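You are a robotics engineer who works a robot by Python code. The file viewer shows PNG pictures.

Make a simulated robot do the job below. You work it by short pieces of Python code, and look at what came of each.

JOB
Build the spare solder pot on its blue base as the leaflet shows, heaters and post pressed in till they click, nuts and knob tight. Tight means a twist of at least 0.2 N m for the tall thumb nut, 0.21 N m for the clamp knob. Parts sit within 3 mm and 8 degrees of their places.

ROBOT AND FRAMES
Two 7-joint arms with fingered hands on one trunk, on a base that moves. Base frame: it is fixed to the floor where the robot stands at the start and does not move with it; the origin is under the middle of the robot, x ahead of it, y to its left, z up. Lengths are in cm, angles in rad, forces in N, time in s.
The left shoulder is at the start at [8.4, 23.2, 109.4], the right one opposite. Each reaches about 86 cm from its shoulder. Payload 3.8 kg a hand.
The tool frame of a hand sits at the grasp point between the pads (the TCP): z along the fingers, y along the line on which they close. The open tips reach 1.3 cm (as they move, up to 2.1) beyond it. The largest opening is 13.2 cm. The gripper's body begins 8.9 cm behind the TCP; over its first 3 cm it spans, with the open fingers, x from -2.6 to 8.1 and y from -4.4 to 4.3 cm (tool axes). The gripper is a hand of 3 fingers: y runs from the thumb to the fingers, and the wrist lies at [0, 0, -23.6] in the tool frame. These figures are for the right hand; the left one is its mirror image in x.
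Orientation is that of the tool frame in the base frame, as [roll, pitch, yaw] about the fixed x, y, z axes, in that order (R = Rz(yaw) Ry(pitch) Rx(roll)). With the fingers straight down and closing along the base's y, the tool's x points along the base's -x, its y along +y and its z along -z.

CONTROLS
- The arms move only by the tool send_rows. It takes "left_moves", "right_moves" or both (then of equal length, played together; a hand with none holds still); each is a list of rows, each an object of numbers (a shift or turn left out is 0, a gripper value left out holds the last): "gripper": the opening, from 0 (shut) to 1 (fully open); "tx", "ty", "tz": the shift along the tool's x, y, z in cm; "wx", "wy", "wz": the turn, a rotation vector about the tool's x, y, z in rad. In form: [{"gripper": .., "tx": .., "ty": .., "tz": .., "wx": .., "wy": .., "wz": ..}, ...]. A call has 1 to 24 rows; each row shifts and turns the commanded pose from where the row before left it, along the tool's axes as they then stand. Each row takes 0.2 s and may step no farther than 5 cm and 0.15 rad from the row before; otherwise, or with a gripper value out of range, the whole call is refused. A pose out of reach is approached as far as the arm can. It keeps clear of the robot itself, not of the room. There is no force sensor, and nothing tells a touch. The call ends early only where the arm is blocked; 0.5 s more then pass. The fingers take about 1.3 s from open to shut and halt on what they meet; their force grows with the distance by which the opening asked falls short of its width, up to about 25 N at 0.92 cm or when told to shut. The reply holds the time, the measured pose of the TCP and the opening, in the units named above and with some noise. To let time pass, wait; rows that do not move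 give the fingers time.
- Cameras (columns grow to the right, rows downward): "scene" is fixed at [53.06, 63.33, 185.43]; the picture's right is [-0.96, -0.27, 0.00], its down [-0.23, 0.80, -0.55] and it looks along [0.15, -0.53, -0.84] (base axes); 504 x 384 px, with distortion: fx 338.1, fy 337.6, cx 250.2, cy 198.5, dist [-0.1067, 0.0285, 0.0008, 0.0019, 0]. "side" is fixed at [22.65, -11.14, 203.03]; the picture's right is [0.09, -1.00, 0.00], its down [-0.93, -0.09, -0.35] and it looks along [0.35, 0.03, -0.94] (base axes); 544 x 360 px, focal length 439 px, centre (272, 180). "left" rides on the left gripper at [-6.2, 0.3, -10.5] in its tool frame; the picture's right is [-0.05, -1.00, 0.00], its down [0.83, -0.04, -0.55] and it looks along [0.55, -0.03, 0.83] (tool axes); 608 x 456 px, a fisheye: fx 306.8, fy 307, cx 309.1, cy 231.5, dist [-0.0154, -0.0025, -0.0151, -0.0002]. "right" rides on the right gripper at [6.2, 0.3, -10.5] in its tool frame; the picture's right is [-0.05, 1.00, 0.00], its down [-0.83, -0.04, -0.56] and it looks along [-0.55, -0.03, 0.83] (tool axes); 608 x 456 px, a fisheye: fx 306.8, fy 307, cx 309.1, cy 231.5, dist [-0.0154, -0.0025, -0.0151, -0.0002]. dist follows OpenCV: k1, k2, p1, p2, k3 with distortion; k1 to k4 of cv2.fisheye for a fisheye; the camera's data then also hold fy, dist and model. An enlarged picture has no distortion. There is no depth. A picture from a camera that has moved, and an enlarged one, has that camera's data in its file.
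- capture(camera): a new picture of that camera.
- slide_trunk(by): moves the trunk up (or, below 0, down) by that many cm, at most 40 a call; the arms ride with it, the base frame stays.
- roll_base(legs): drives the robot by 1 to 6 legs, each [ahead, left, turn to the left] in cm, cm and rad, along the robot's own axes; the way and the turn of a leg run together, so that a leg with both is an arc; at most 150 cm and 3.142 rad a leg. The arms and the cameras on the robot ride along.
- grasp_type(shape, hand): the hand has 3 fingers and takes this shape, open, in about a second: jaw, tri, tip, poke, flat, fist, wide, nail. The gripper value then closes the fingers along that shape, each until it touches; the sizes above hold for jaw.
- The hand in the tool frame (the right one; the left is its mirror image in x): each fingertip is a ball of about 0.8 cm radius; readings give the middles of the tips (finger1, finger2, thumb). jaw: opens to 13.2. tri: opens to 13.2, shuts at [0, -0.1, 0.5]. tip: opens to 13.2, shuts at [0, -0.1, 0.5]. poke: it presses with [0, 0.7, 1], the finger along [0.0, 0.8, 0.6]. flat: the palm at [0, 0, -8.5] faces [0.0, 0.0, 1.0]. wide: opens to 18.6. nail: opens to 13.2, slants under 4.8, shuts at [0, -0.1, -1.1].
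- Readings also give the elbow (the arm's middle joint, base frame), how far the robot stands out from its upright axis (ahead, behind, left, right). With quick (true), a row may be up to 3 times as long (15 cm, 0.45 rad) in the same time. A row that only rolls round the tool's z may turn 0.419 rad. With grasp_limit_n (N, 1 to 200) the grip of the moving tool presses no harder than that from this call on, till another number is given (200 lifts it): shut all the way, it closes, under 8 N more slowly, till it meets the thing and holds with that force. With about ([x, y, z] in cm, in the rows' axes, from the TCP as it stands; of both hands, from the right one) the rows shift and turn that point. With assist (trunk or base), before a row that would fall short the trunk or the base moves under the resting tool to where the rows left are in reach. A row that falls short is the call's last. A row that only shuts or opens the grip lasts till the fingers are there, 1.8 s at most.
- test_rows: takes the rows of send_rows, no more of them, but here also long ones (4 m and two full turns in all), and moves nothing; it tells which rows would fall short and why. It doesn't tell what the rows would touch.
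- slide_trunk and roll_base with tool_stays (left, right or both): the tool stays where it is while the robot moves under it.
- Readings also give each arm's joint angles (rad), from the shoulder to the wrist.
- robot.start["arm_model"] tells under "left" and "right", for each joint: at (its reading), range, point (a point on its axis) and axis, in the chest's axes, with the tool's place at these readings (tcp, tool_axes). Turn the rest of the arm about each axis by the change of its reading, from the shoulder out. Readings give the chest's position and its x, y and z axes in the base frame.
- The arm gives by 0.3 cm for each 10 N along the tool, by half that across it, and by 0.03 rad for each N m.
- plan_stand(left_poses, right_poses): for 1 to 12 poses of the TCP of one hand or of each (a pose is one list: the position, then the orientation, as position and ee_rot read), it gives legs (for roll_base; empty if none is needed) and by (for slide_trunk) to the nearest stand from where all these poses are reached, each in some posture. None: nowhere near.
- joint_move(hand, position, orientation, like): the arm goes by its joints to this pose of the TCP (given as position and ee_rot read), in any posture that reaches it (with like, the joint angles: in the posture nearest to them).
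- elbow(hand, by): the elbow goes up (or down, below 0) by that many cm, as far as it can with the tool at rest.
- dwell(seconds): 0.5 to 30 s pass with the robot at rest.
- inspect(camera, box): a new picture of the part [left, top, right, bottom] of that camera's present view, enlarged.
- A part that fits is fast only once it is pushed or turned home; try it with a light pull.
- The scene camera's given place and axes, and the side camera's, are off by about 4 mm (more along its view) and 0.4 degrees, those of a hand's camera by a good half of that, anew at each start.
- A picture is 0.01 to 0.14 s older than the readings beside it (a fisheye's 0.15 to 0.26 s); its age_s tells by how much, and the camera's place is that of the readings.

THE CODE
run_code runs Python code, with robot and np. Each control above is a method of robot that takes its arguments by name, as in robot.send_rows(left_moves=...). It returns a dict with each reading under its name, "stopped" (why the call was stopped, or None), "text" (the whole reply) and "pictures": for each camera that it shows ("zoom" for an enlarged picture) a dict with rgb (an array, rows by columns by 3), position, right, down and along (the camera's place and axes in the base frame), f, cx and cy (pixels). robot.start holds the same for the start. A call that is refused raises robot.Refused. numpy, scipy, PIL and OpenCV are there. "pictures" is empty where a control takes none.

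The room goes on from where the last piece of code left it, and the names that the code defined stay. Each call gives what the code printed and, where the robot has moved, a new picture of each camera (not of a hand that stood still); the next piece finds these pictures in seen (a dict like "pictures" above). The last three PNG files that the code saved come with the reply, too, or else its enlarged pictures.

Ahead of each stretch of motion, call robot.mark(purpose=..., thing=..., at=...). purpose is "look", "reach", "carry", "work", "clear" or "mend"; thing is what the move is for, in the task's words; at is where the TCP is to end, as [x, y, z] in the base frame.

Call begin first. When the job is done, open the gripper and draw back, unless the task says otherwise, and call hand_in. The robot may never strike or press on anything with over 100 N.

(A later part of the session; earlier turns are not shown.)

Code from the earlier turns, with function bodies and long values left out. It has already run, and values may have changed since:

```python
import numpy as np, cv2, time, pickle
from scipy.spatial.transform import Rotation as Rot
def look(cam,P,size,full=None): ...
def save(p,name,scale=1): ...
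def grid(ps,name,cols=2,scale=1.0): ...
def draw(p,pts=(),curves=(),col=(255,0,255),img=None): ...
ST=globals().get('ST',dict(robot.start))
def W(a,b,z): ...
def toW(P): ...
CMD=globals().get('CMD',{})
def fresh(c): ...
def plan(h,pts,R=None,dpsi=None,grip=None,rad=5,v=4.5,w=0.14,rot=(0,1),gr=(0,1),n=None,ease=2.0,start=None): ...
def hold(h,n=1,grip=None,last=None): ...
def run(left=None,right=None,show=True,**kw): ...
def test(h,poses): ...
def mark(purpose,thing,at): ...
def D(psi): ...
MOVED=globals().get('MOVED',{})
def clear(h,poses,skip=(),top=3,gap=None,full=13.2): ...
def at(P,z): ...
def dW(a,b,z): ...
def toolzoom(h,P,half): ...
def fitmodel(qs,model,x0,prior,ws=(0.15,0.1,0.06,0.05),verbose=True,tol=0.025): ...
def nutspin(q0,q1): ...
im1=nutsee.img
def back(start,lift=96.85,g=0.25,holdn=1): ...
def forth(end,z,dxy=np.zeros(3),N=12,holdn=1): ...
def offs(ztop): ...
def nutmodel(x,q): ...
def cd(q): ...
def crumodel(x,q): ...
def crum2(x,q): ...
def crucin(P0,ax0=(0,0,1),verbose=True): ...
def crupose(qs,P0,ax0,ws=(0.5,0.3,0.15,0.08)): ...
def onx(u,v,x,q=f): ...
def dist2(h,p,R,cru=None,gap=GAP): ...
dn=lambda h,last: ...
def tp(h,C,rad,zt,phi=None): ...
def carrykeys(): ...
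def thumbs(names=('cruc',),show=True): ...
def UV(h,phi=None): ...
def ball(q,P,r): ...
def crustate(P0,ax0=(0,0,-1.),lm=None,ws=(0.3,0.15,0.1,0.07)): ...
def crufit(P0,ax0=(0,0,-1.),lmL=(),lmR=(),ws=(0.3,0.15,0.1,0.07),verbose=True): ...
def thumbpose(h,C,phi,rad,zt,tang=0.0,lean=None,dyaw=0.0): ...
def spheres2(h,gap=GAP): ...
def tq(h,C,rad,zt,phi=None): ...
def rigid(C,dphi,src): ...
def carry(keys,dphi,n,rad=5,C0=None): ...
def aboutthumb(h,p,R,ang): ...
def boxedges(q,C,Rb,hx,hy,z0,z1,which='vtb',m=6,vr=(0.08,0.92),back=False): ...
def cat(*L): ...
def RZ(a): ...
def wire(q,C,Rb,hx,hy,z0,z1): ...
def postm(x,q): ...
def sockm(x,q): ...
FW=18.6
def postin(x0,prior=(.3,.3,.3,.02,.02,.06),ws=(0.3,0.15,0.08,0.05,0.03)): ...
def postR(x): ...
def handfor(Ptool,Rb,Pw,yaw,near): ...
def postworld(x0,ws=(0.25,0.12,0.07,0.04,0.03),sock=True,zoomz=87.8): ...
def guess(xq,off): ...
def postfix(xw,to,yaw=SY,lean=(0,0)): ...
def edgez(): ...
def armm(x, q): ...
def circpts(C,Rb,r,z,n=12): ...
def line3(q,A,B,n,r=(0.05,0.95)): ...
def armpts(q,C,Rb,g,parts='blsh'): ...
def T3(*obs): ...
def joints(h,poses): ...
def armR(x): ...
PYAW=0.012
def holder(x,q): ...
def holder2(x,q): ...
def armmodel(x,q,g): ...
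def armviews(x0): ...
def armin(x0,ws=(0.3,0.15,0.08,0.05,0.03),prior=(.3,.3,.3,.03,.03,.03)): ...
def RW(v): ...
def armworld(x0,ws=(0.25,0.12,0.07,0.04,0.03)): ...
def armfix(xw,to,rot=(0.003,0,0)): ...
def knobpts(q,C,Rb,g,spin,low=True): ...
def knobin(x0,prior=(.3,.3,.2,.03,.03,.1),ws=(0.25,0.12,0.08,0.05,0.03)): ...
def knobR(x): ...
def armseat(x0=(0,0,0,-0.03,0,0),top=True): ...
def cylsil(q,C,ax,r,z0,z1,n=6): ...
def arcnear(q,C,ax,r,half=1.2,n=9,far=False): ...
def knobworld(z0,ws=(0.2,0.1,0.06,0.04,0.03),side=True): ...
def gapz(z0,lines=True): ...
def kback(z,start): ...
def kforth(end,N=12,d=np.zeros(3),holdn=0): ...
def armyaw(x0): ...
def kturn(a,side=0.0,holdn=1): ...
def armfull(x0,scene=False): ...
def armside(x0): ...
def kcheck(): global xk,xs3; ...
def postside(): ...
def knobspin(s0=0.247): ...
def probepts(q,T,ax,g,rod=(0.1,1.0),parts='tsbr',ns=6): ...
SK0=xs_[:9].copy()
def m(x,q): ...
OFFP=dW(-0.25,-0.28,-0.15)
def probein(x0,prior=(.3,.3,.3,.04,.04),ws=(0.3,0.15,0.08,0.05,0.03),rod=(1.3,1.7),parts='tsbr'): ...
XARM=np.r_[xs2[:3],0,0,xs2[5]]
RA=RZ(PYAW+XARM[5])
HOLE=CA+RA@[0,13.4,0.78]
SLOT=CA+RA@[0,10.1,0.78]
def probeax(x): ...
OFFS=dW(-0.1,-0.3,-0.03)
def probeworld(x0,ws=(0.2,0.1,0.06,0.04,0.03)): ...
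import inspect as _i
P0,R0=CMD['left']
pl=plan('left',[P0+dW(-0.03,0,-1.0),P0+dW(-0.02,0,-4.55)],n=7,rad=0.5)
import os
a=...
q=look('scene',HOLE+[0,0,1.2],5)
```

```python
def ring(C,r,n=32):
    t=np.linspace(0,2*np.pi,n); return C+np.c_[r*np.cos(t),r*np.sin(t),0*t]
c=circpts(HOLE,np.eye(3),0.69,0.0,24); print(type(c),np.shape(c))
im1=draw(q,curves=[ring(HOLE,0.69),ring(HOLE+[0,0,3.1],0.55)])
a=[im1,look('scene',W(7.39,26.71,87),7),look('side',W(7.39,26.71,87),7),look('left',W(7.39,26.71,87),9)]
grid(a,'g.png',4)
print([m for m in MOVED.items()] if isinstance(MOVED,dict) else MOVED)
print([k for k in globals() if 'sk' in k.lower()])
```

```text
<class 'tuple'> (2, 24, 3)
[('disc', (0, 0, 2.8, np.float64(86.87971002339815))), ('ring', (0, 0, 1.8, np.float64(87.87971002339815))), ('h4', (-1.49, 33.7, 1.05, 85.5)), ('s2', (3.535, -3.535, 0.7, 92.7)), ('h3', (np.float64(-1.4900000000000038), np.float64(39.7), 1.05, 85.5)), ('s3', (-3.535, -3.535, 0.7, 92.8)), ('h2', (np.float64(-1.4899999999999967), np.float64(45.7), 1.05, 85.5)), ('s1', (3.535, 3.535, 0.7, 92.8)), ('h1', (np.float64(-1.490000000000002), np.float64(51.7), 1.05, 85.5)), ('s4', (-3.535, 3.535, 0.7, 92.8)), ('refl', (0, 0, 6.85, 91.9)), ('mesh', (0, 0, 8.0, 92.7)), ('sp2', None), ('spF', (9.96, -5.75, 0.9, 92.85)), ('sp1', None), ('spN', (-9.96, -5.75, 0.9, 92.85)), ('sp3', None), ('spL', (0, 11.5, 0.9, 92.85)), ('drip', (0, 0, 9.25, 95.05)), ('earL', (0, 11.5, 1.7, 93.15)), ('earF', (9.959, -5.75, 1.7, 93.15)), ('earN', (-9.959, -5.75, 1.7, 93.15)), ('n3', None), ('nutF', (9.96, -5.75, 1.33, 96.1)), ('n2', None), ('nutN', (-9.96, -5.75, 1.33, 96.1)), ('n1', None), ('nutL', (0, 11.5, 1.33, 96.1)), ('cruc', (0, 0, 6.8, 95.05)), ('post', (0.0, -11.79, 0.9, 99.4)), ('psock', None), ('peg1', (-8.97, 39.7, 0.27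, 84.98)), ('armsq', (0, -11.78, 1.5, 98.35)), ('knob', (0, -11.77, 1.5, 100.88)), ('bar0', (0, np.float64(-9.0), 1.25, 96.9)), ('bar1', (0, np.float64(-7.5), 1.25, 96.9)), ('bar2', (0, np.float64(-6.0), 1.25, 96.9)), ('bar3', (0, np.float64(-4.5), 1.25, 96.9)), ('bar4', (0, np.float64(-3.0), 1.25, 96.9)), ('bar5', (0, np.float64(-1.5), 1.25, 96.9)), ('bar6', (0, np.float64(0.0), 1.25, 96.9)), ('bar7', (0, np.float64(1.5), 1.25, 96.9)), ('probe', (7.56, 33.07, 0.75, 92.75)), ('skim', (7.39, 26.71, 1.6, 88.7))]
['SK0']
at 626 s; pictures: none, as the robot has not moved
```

View /workdir/runs/start0/g.png

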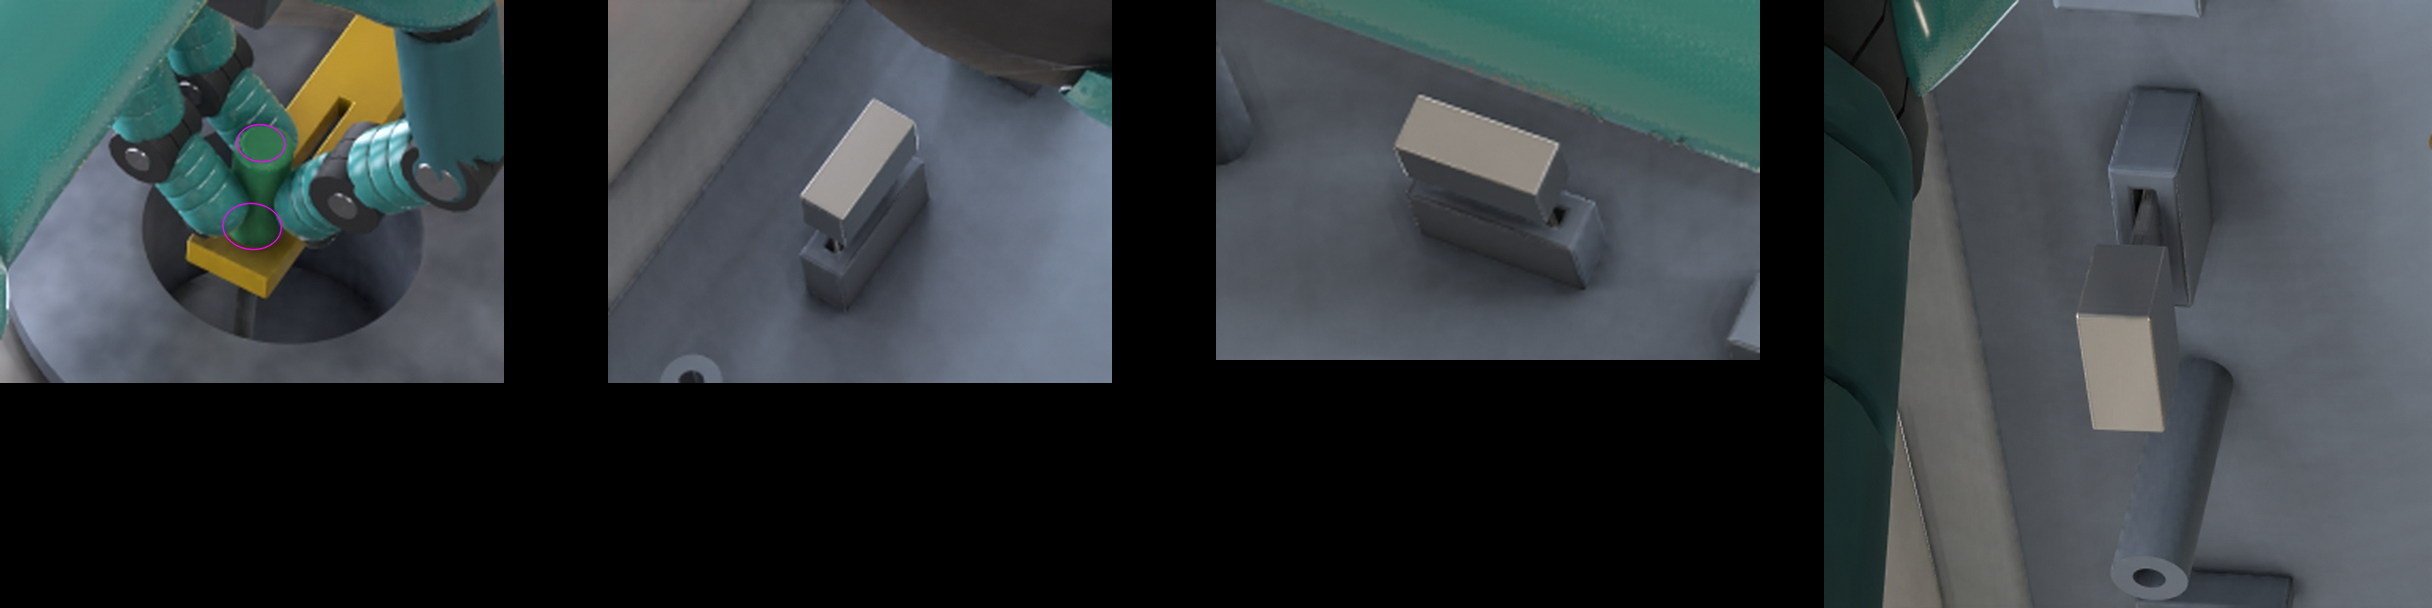

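```python
MOVED['probe']=(0.19,1.6,0.75,100.0)
print(OFFS,OFFP)
P0,R0=CMD['left']
g=2.8/FW
Rs=D(-np.pi/2); print(Rs.round(3), (Rs.T@dW(1,0,0)).round(3))
SKT=W(*SK0[:3])
Pa=at(SKT,91.3)+dW(0.25,0.29,0.2)
pre=hold('left',2,grip=g)
path=plan('left',[at(P0,103.3),at(Pa,98.5),Pa],R=Rs,grip=g,rad=3,rot=(0.2,0.8))
for p in path: print(toW(p[0]).round(2))
print(clear('left',path,skip=(),gap=2.8,full=FW))
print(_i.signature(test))
print(test(left=pre+path))
```

```text
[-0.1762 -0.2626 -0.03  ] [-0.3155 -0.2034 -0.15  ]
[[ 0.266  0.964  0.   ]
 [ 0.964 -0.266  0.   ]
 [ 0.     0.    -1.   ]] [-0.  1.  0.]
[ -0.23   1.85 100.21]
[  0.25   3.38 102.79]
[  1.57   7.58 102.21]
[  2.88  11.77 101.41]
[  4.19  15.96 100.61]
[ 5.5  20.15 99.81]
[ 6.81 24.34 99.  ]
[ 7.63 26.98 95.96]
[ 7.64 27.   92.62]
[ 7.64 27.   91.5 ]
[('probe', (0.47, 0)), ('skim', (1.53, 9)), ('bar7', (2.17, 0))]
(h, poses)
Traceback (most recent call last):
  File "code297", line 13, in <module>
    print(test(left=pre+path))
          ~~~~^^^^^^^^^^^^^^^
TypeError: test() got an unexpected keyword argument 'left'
at 626 s; pictures: none, as the robot has not moved
```

```python
Pa=at(SKT,91.3)+dW(0.3,0.22,0.15)
path=plan('left',[at(P0,104.0)+dW(0.15,0,0),at(Pa,98.5),Pa],R=Rs,grip=g,rad=2.2,rot=(0.2,0.8),v=4.0)
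for p in path[:4]: print(toW(p[0]).round(2))
print(clear('left',path,skip=(),gap=2.8,full=FW))
print(test('left',path))
mark('clear','probe',at(P0,103))
run(left=hold('left',2,grip=g),show=False)
print(ST['left_fingertips'])
mark('reach','skimmer',at(SKT,88.6))
run(left=path+[path[-1]]*2,show=False)
for c in('left','side','scene','right'): fresh(c)
a=[look('scene',HOLE+[0,0,1.2],6),look('side',HOLE+[0,0,1.2],6),look('left',SKT-[0,0,1],7),look('scene',SKT,8),look('side',SKT,8)]
grid(a,'g.png',3)
```

```text
[ -0.2    1.85 100.03]
[ -0.06   2.   102.79]
[  0.95   5.17 103.27]
[  2.02   8.64 102.51]
[('probe', (0.5, 0)), ('skim', (1.47, 11)), ('bar7', (1.99, 0))]
left 12 rows: every row is in reach
left fingertips at the last pose, as now bent (base frame): [[78.2, 14.7, 90.9], [78.9, 17.0, 90.9], [76.7, 16.3, 91.0]]
{'stopped': None, 'text': 'every row is in reach\nleft fingertips at the last pose, as now bent (base frame): [[78.2, 14.7, 90.9], [78.9, 17.0, 90.9], [76.7, 16.3, 91.0]]', 'every row is in reach': '', 'left fingertips at the last pose, as now bent (base frame)': [[78.2, 14.7, 90.9], [78.9, 17.0, 90.9], [76.7, 16.3, 91.0]], 'pictures': {}}
[[-1.21, 2.12, 0.49], [1.25, 2.2, 0.4], [0.02, -2.3, 0.36]]
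at 630 s; pictures: scene, left, side, g.png
```

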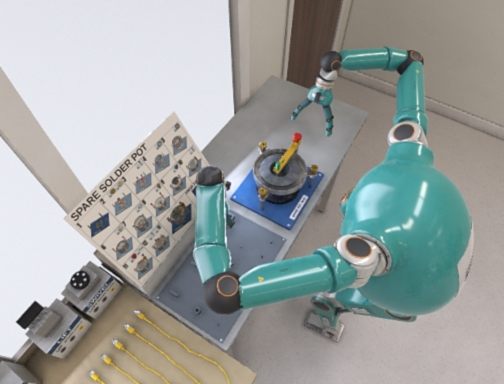

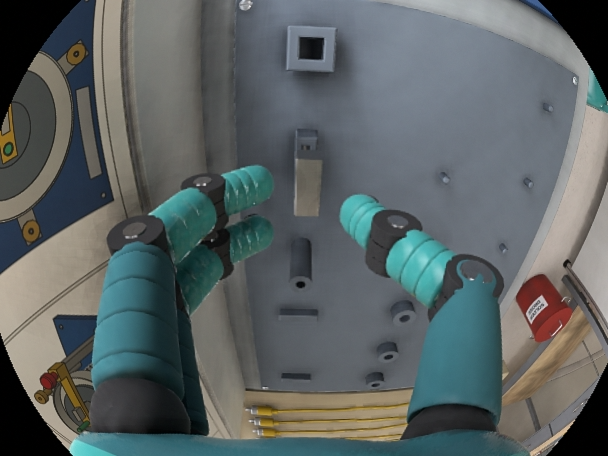

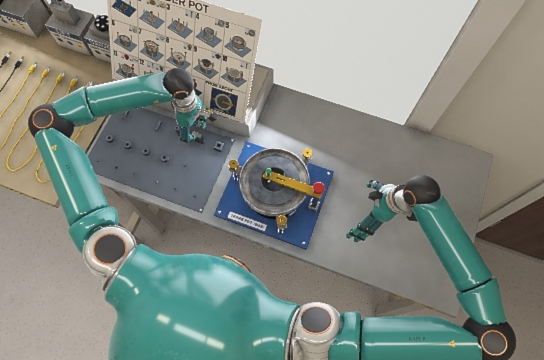

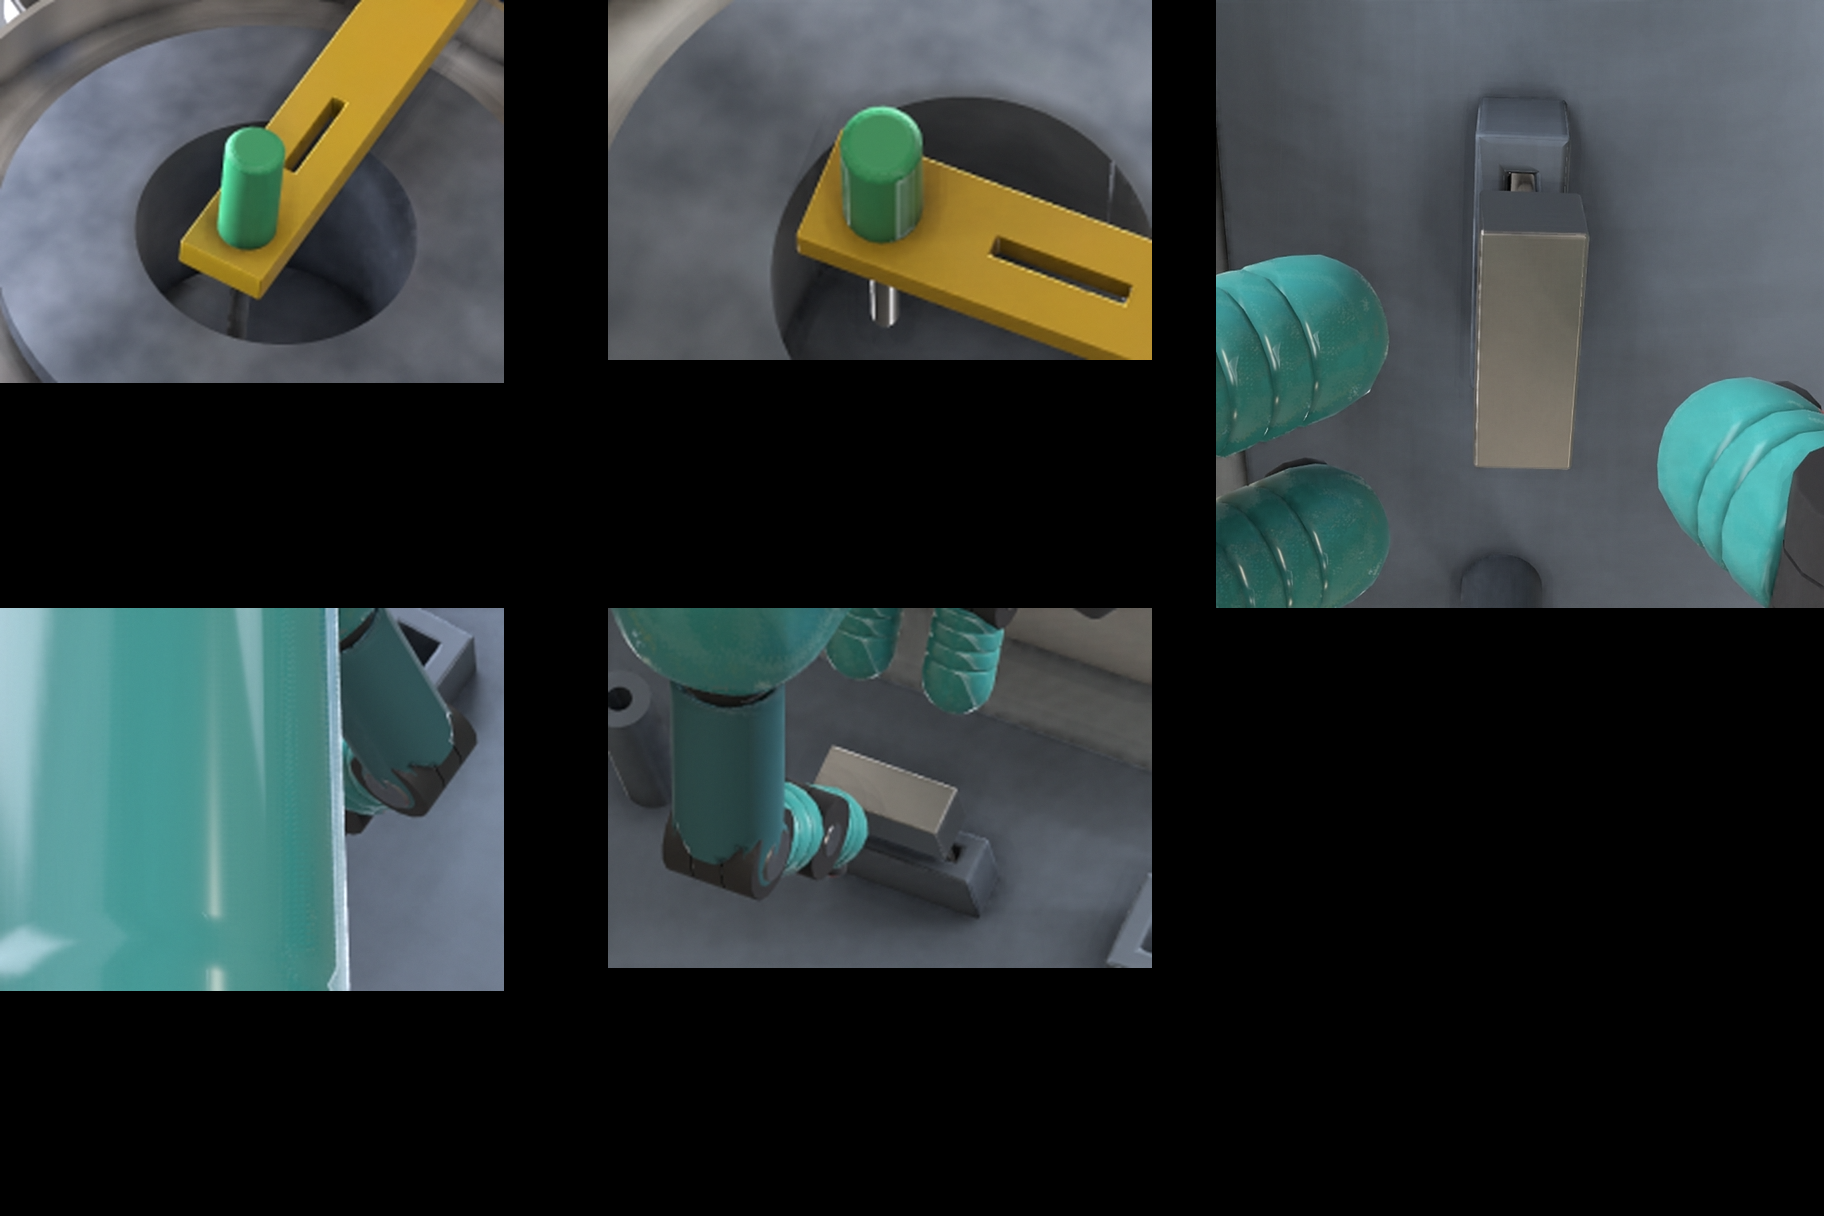

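```python
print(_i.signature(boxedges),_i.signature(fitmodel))
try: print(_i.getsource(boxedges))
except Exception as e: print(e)
P0,R0=CMD['left']
RWm=np.c_[dW(1,0,0),dW(0,1,0),[0,0,1]]
Rt0=Rs.T@RWm   # W axes in tool
print(Rt0.round(3))
def skimin(x0,prior=(.3,.3,.3,.02,.02,.04),parts='vTtb',ws=(0.3,0.15,0.08,0.05,0.03),half=60):
    fresh('left'); x0=np.array(x0,float); q=toolzoom('left',x0[:3]+[0,0,0.8],half); q['fixvis']={}
    def m(x,q):
        Rb=Rot.from_rotvec(x[3:6]).as_matrix()@Rt0
        return boxedges(q,x[:3],Rb,SK0[6],SK0[7],-SK0[8],0,parts)
    x=fitmodel([q],m,x0,prior,ws=ws,verbose=False); skimin.im=fitmodel.imgs[0]; print('head top in tool',x.round(3),'good %.2f'%fitmodel.good,'sd',fitmodel.sd.round(3)); return x
xs=skimin([0,-0.05,2.63,0,0,0])
grid([skimin.im],'g.png',1)
print(toW(np.array(ST['left_position'])),toW(P0),ST['left_fingertips'])
```

```text
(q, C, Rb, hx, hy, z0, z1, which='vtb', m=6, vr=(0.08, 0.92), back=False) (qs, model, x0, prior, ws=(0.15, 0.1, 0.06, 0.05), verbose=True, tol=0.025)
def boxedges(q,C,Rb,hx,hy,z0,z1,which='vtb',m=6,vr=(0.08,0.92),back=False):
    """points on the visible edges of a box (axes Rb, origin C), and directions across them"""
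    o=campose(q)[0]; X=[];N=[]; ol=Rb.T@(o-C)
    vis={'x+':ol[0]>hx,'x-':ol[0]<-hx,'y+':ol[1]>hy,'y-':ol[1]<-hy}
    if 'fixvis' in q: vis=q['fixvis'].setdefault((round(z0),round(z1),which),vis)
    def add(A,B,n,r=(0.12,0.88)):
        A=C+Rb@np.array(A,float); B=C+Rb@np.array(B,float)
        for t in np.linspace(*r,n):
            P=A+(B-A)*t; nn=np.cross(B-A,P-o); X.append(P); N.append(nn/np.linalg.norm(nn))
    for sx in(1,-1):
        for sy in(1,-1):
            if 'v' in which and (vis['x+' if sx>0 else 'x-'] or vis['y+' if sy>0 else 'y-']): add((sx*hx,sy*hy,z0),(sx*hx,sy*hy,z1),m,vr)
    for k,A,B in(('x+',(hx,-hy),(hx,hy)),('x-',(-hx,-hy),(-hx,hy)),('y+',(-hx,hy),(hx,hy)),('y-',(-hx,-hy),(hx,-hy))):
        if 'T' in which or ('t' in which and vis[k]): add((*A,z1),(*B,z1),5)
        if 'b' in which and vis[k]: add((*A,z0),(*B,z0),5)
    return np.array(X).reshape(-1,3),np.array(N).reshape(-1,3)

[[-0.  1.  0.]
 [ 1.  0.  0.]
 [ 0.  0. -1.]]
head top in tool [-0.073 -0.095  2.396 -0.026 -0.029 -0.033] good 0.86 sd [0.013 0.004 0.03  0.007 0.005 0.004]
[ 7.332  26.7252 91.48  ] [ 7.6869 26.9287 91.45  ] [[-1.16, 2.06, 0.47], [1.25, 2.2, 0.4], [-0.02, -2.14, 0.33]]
at 630 s; pictures: g.png
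```

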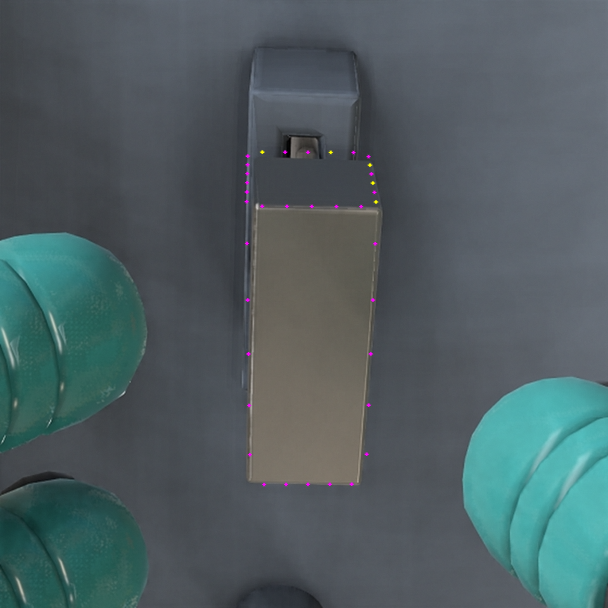

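```python
q=toolzoom('left',np.array([0,-0.05,2.63])+[0,0,0.8],60)
def ray(q,uv):
    o=np.array(q['position'],float); d=np.array(q['along'])+np.array(q['right'])*(uv[0]-q['cx'])/q['f']+np.array(q['down'])*(uv[1]-q['cy'])/q['f']; return o,d
for z in (2.5,2.75,3.0):
    Cn=[]
    for uv in [(255,206),(382,209),(360.5,485.5),(247.5,483.5)]:
        o,d=ray(q,uv); Cn.append(o+d*(z-o[2])/d[2])
    Cn=np.array(Cn); print(z,Cn.round(2).tolist(),Cn.mean(0).round(3),np.linalg.norm(Cn-np.roll(Cn,1,0),axis=1).round(3))
xs=skimin([0.13,-0.05,2.75,0,0,0],prior=(.3,.3,.02,.015,.015,.03),parts='T',ws=(0.08,0.05,0.03))
grid([skimin.im],'g.png',1)
```

```text
2.5 [[-1.39, 0.6, 2.5], [-1.42, -0.57, 2.5], [1.55, -0.58, 2.5], [1.59, 0.59, 2.5]] [0.084 0.013 2.5  ] [2.976 1.171 2.972 1.169]
2.75 [[-1.29, 0.61, 2.75], [-1.33, -0.58, 2.75], [1.7, -0.59, 2.75], [1.74, 0.6, 2.75]] [0.205 0.008 2.75 ] [3.033 1.193 3.029 1.191]
3.0 [[-1.2, 0.61, 3.0], [-1.24, -0.6, 3.0], [1.85, -0.61, 3.0], [1.89, 0.6, 3.0]] [0.325 0.002 3.   ] [3.091 1.216 3.086 1.214]
head top in tool [ 0.104 -0.107  2.749 -0.002  0.008 -0.014] good 1.00 sd [0.009 0.003 0.019 0.012 0.005 0.004]
at 630 s; pictures: g.png
```

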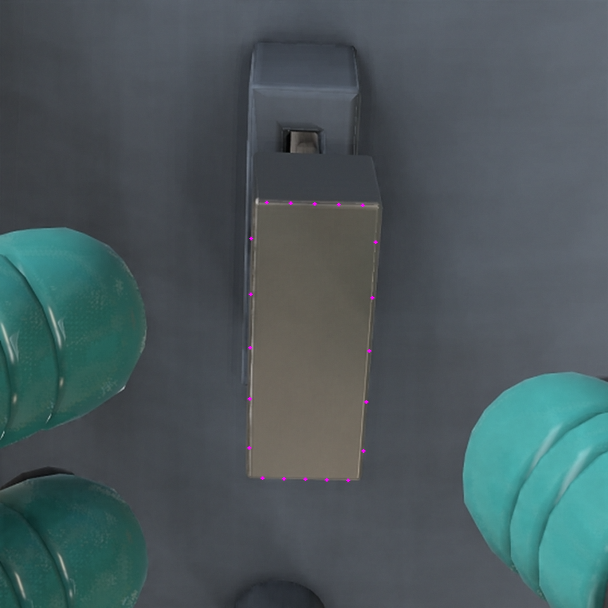

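```python
P0,R0=CMD['left']
P1=P0+R0@np.array([0.04,-0.055,2.8])
print(clear('left',[(P1,R0,g)],skip=('skim',),gap=2.8,full=FW))
mark('reach','skimmer',P1)
pl=plan('left',[P1],n=4)
run(left=pl+[pl[-1]],show=False)
xs=skimin([0.05,-0.05,-0.05,0,0,-0.014],prior=(.3,.3,.1,.015,.015,.03),parts='T',ws=(0.15,0.08,0.05,0.03),half=70); i1=skimin.im
grid([i1],'g.png',1)
```

```text
[('leaflet', (1.09, 0)), ('h4', (8.05, 0)), ('nutL', (8.61, 0))]
head top in tool [ 0.041 -0.111 -0.005 -0.01   0.013  0.001] good 0.85 sd [0.037 0.004 0.063 0.012 0.01  0.005]
at 631 s; pictures: scene, left, side, g.png
```

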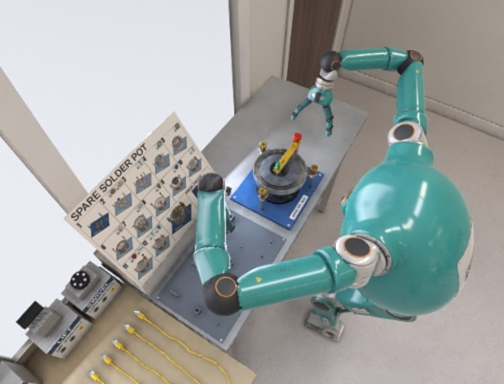

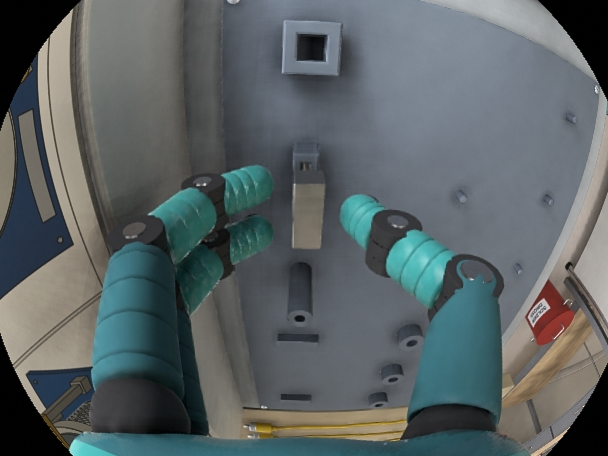

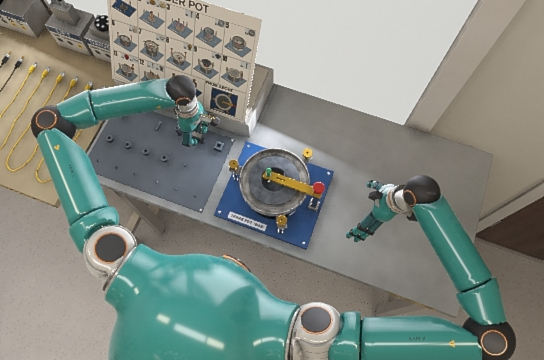

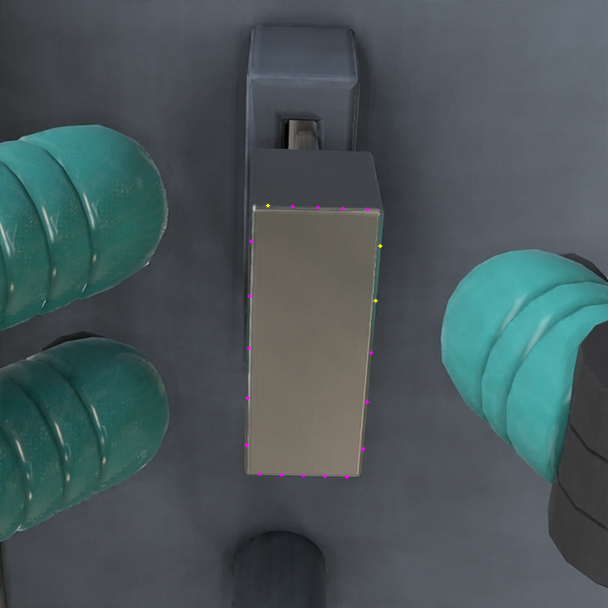

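```python
run(left=hold('left',1,grip=0)+hold('left',2,grip=0),grasp_limit_n=9,show=False)
print(ST['left_fingertips'],ST['left_finger_gap'])
xs=skimin([0.05,-0.05,-0.0,0,0,0],prior=(.3,.3,.1,.015,.03,.05),parts='T',ws=(0.15,0.08,0.05,0.03),half=70)
grid([skimin.im,look('side',SKT,7)],'g.png',2)
```

```text
[[-1.16, 1.06, 0.42], [1.2, 1.1, 0.39], [-0.02, -1.4, 0.47]] 0.82
head top in tool [ 0.134 -0.18   0.014 -0.012  0.042 -0.002] good 0.80 sd [0.036 0.003 0.062 0.012 0.011 0.004]
at 632 s; pictures: scene, left, side, g.png
```

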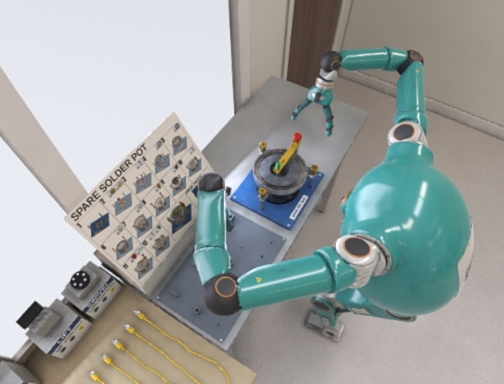

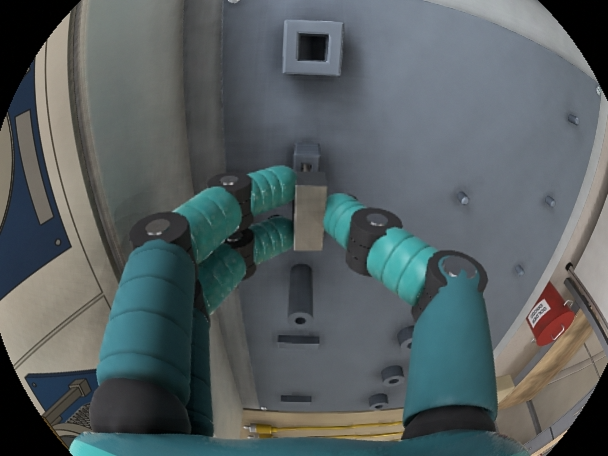

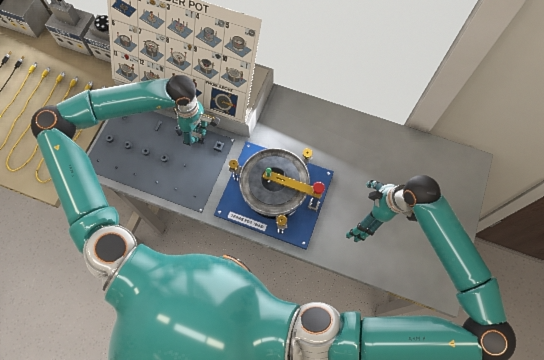

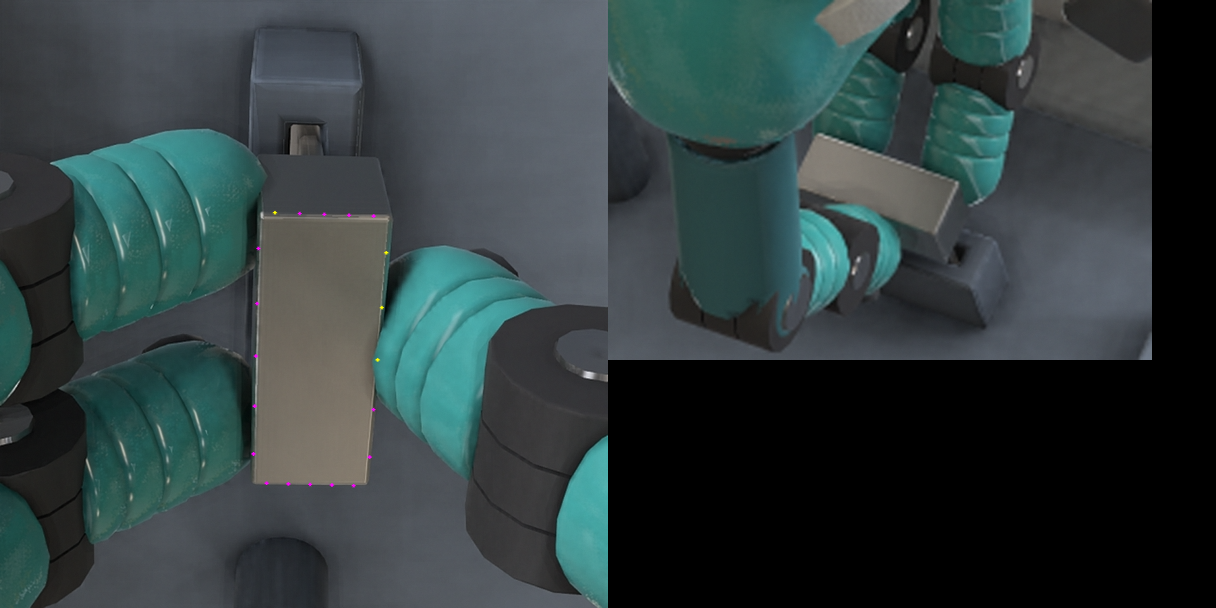

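```python
P0,R0=CMD['left']
mark('carry','skimmer',W(0.3,-1.45,98.3))
pl=plan('left',[P0+dW(0,0,4.5)],n=6)
run(left=pl+[pl[-1]],show=False)
print(ST['left_fingertips'],ST['left_finger_gap'])
xs=skimin(xs,prior=(.3,.3,.1,.03,.03,.05),parts='T',ws=(0.15,0.08,0.05,0.03),half=70)
for c in('side','scene','right'): fresh(c)
grid([skimin.im,look('side',SKT+[0,0,2.5],7),look('scene',SKT+[0,0,2.5],7)],'g.png',3)
```

```text
[[-1.16, 1.06, 0.42], [1.2, 1.1, 0.39], [0.01, -1.34, 0.42]] 0.78
head top in tool [ 0.14  -0.154  0.01  -0.022  0.051  0.   ] good 0.85 sd [0.034 0.003 0.058 0.016 0.011 0.004]
at 634 s; pictures: scene, left, side, g.png
```

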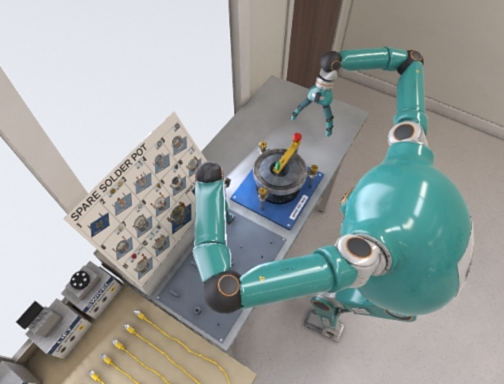

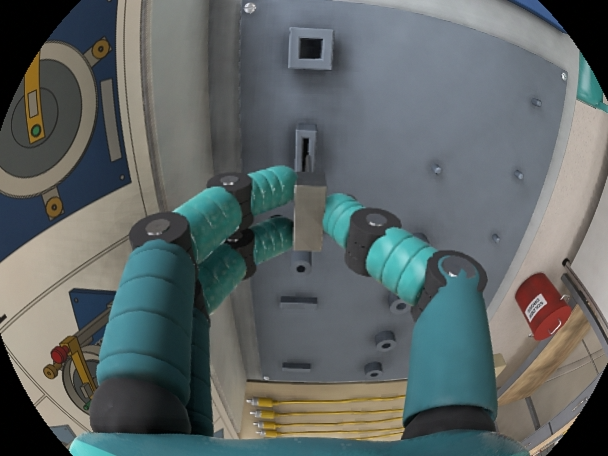

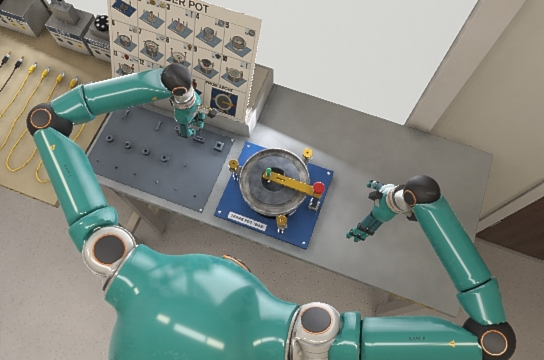

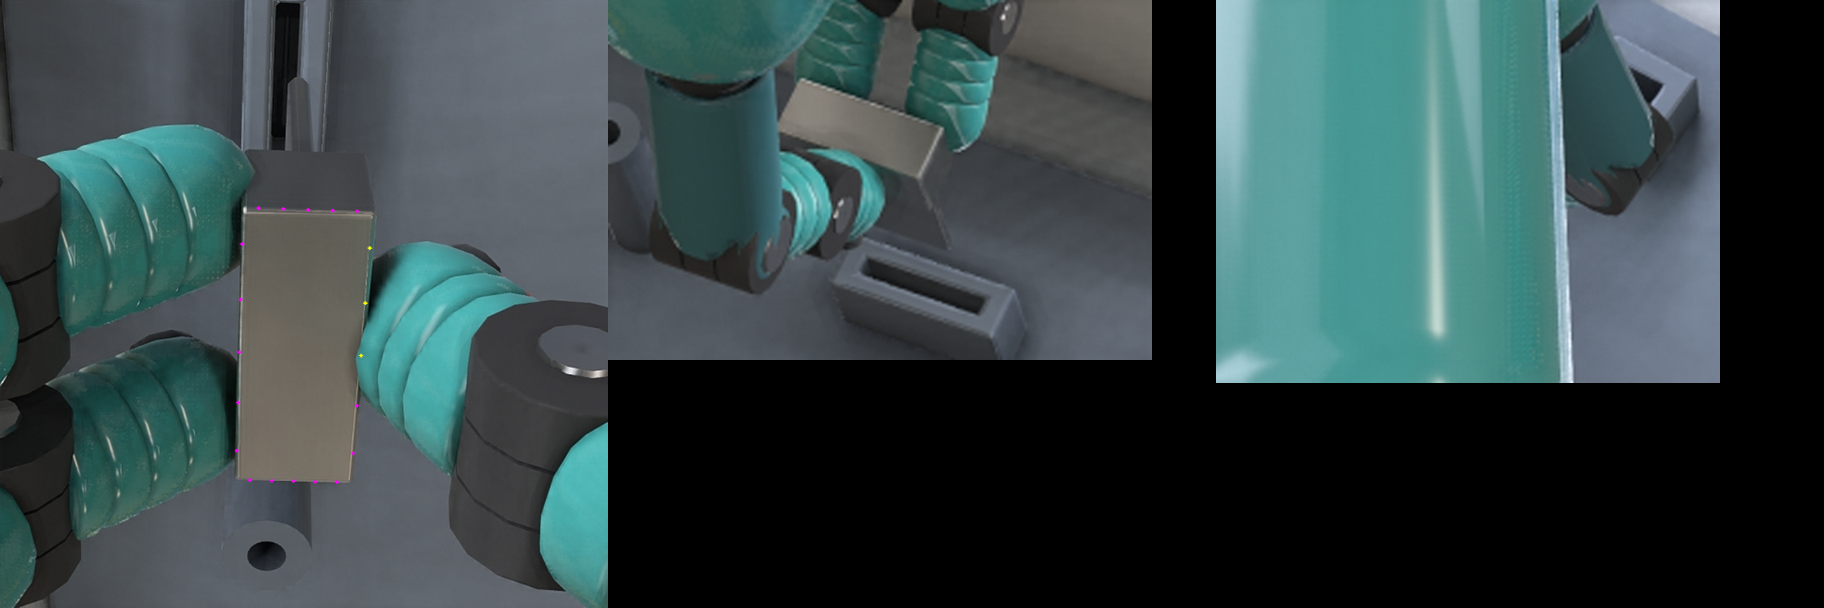

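```python
def skimpts(q,T,Rb,bl,head='T',blade='v',hb=None):
    # T: head top centre; bl=(half thick, half width, length below head)
    L=[boxedges(q,T,Rb,SK0[6],SK0[7],-SK0[8],0,head)]
    return L
fresh('left'); q=toolzoom('left',xs[:3]+[-1.0,0,2.5],34)
def m(x,q):
    Rb=Rot.from_rotvec(x[3:6]).as_matrix()@Rt0; T=x[:3]; P=lambda *v:T+Rb@np.array(v)
    return cat(line3(q,P(x[6],-1.2,-2.7),P(x[6],-1.2,-4.1),8),line3(q,P(-x[6],-1.2,-2.7),P(-x[6],-1.2,-4.1),8))
Rb=Rot.from_rotvec([0,0.03,0]).as_matrix()@Rt0
def boxwire(T,Rb,hx,hy,z0,z1):
    c=[(hx,hy),(hx,-hy),(-hx,-hy),(-hx,hy),(hx,hy)]
    L=[np.array([T+Rb@np.array([a,b,z]) for a,b in c]) for z in(z0,z1)]
    L+=[np.array([T+Rb@np.array([a,b,z]) for z in(z0,z1)]) for a,b in c[:4]]
    return L
im=draw(q,curves=boxwire(xs[:3],Rb,SK0[6],SK0[7],-SK0[8],0)+boxwire(xs[:3],Rb,0.12,1.2,-4.4,-SK0[8]))
grid([q,im],'g.png',2)
```

```text
at 634 s; pictures: g.png
```

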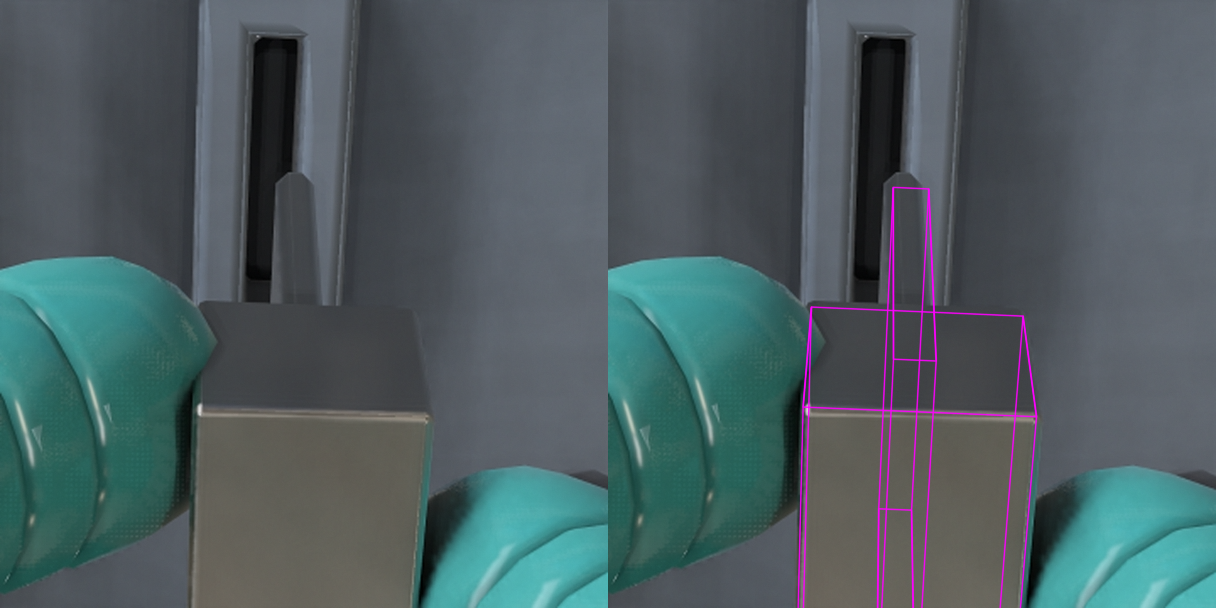

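```python
BL=[0.145,1.2,4.39]
def skimfit(x0):
    fresh('left'); q1=toolzoom('left',xs[:3]+[-1.0,0,2.5],34); q1['k']=0; q2=toolzoom('left',xs[:3]+[0,0,0.3],62); q2['k']=1; q1['fixvis']={}; q2['fixvis']={}
    def m(x,q):
        Rb=Rot.from_rotvec(x[3:6]).as_matrix()@Rt0; T=x[:3]; P=lambda *v:T+Rb@np.array(v)
        if q['k']==1: return boxedges(q,T,Rb,x[7],x[8],-SK0[8],0,'T')
        return cat(line3(q,P(x[6],-1.1,-2.8),P(x[6],-1.1,-4.1),8),line3(q,P(-x[6],-1.1,-2.8),P(-x[6],-1.1,-4.1),8),line3(q,P(-.55,-x[8],-x[9]),P(.55,-x[8],-x[9]),8),line3(q,P(-.03,-1.15,-4.39),P(.03,-1.15,-4.39),3))
    x=fitmodel([q1,q2],m,np.r_[x0[:6],0.145,SK0[6],SK0[7],1.39],[.2,.2,.05,.03,.03,.03,.02,.01,.01,.03],ws=(0.08,0.05,0.03),verbose=False); skimfit.ims=list(fitmodel.imgs)
    print(x.round(3),'good %.2f'%fitmodel.good,fitmodel.sd.round(3)); return x
xk=skimfit(np.r_[xs[:3],-0.012,0.008,0])
grid(skimfit.ims,'g.png',2)
Rk=Rot.from_rotvec(xk[3:6]).as_matrix()@Rt0
ktip=xk[:3]+Rk@np.array([0,0,-4.39]); print('blade tip in tool',ktip)
print(SLOT,toW(SLOT),RA.round(3),PYAW,XARM)
```

```text
[ 0.12  -0.152 -0.079 -0.018 -0.012  0.005  0.138  0.586  1.504  1.397] good 0.87 [0.022 0.004 0.034 0.002 0.003 0.004 0.003 0.004 0.007 0.014]
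blade tip in tool [ 0.0682 -0.0738  4.3104]
[63.1231 -9.3374 96.85  ] [ 0.1486 -1.6981 96.85  ] [[ 0.96   0.279  0.   ]
 [-0.279  0.96  -0.   ]
 [-0.     0.     1.   ]] 0.012 [ 0.0132 -0.0222 -0.0198  0.      0.     -0.0254]
at 634 s; pictures: g.png
```

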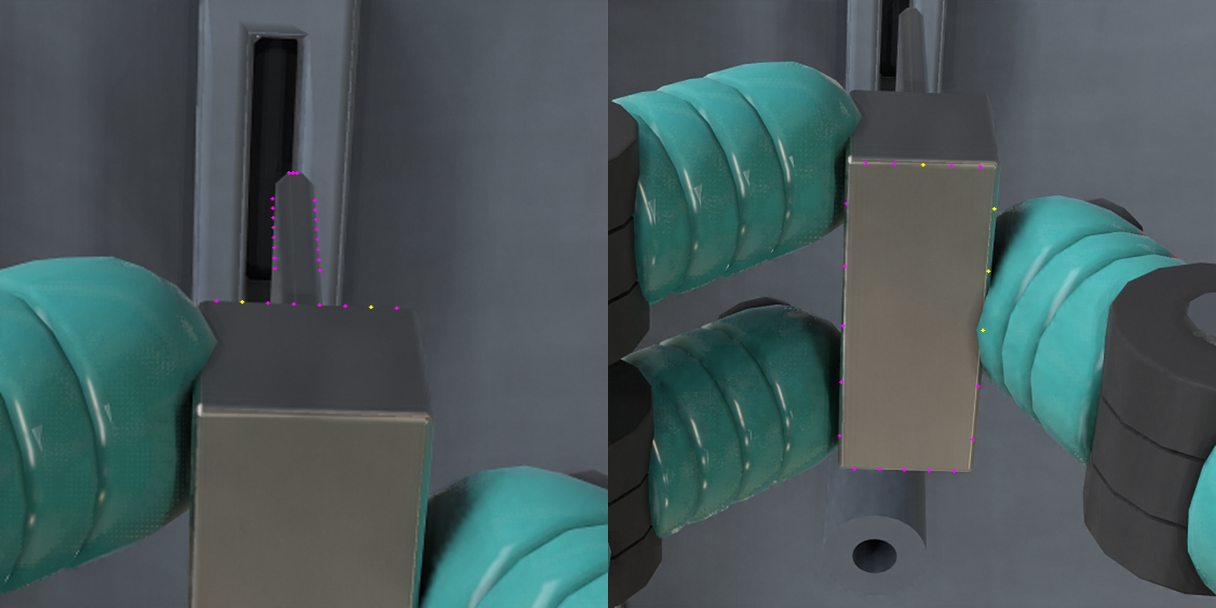

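```python
P0,R0=CMD['left']
R1=RA@Rk.T
P1=SLOT+[0,0,0.95]-R1@ktip-dW(-0.15,-0.29,0.0)
print(toW(P1))
path=plan('left',[W(6.0,20,102.5),W(0.6,3.5,106.3),at(P1,106.0),P1],R=R1,rad=2.5,v=3.6,rot=(0,0.7))
MOVED['skim']=None
for p in path:
    t=toW(p[0]+p[1]@ktip); print(t.round(2))
print(clear('left',path,gap=1.2,full=FW)); test('left',path);
```

```text
[  0.448   -1.5284 102.1073]
[ 7.44 26.54 89.51]
[ 7.08 25.04 91.53]
[ 6.6  23.03 94.23]
[ 6.1  20.99 96.89]
[ 5.28 18.23 98.6 ]
[ 4.24 15.09 99.35]
[  3.2   11.95 100.07]
[  2.16   8.8  100.8 ]
[  1.12   5.66 101.52]
[  0.46   2.36 101.87]
[  0.32  -0.82 101.06]
[ 0.3  -1.41 98.65]
[ 0.3  -1.41 97.8 ]
[('probe', (1.59, 12)), ('bar4', (3.89, 12)), ('bar5', (3.91, 12))]
left 13 rows: every row is in reach
left fingertips at the last pose, as now bent (base frame): [[64.0, -10.9, 101.6], [64.6, -8.6, 101.6], [62.0, -9.1, 101.8]]
at 634 s; pictures: scene, side
```

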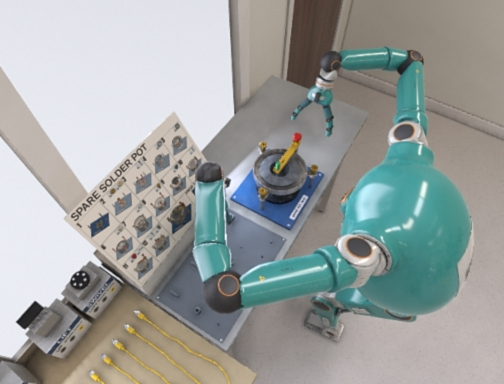

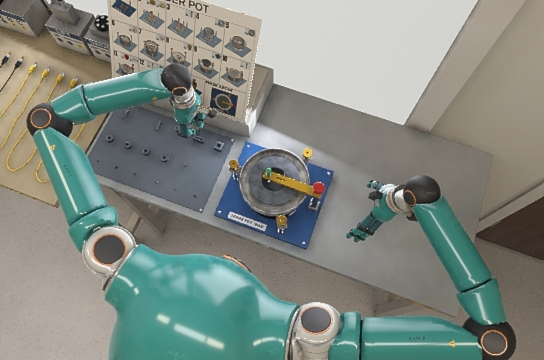

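```python
path=plan('left',[W(6.0,20,102.5),W(0.6,3.5,106.8),at(P1,106.7),P1],R=R1,rad=2.0,v=3.4,rot=(0,0.7))
print([toW(p[0]+p[1]@ktip).round(1).tolist() for p in path[-6:]])
mark('carry','skimmer',P1-[0,0,3.9])
run(left=path+[path[-1]]*2,show=False)
for c in('left','side','scene','right'): fresh(c)
a=[look('left',SLOT+[0,0,1.5],6),look('side',SLOT+[0,0,1.5],6),look('scene',SLOT+[0,0,1.5],6)]
grid(a,'g.png',3)
```

```text
[[1.6, 7.3, 101.5], [0.7, 4.3, 102.3], [0.4, 1.1, 102.4], [0.3, -1.4, 101.0], [0.3, -1.4, 98.6], [0.3, -1.4, 97.8]]
at 638 s; pictures: scene, left, side, g.png
```

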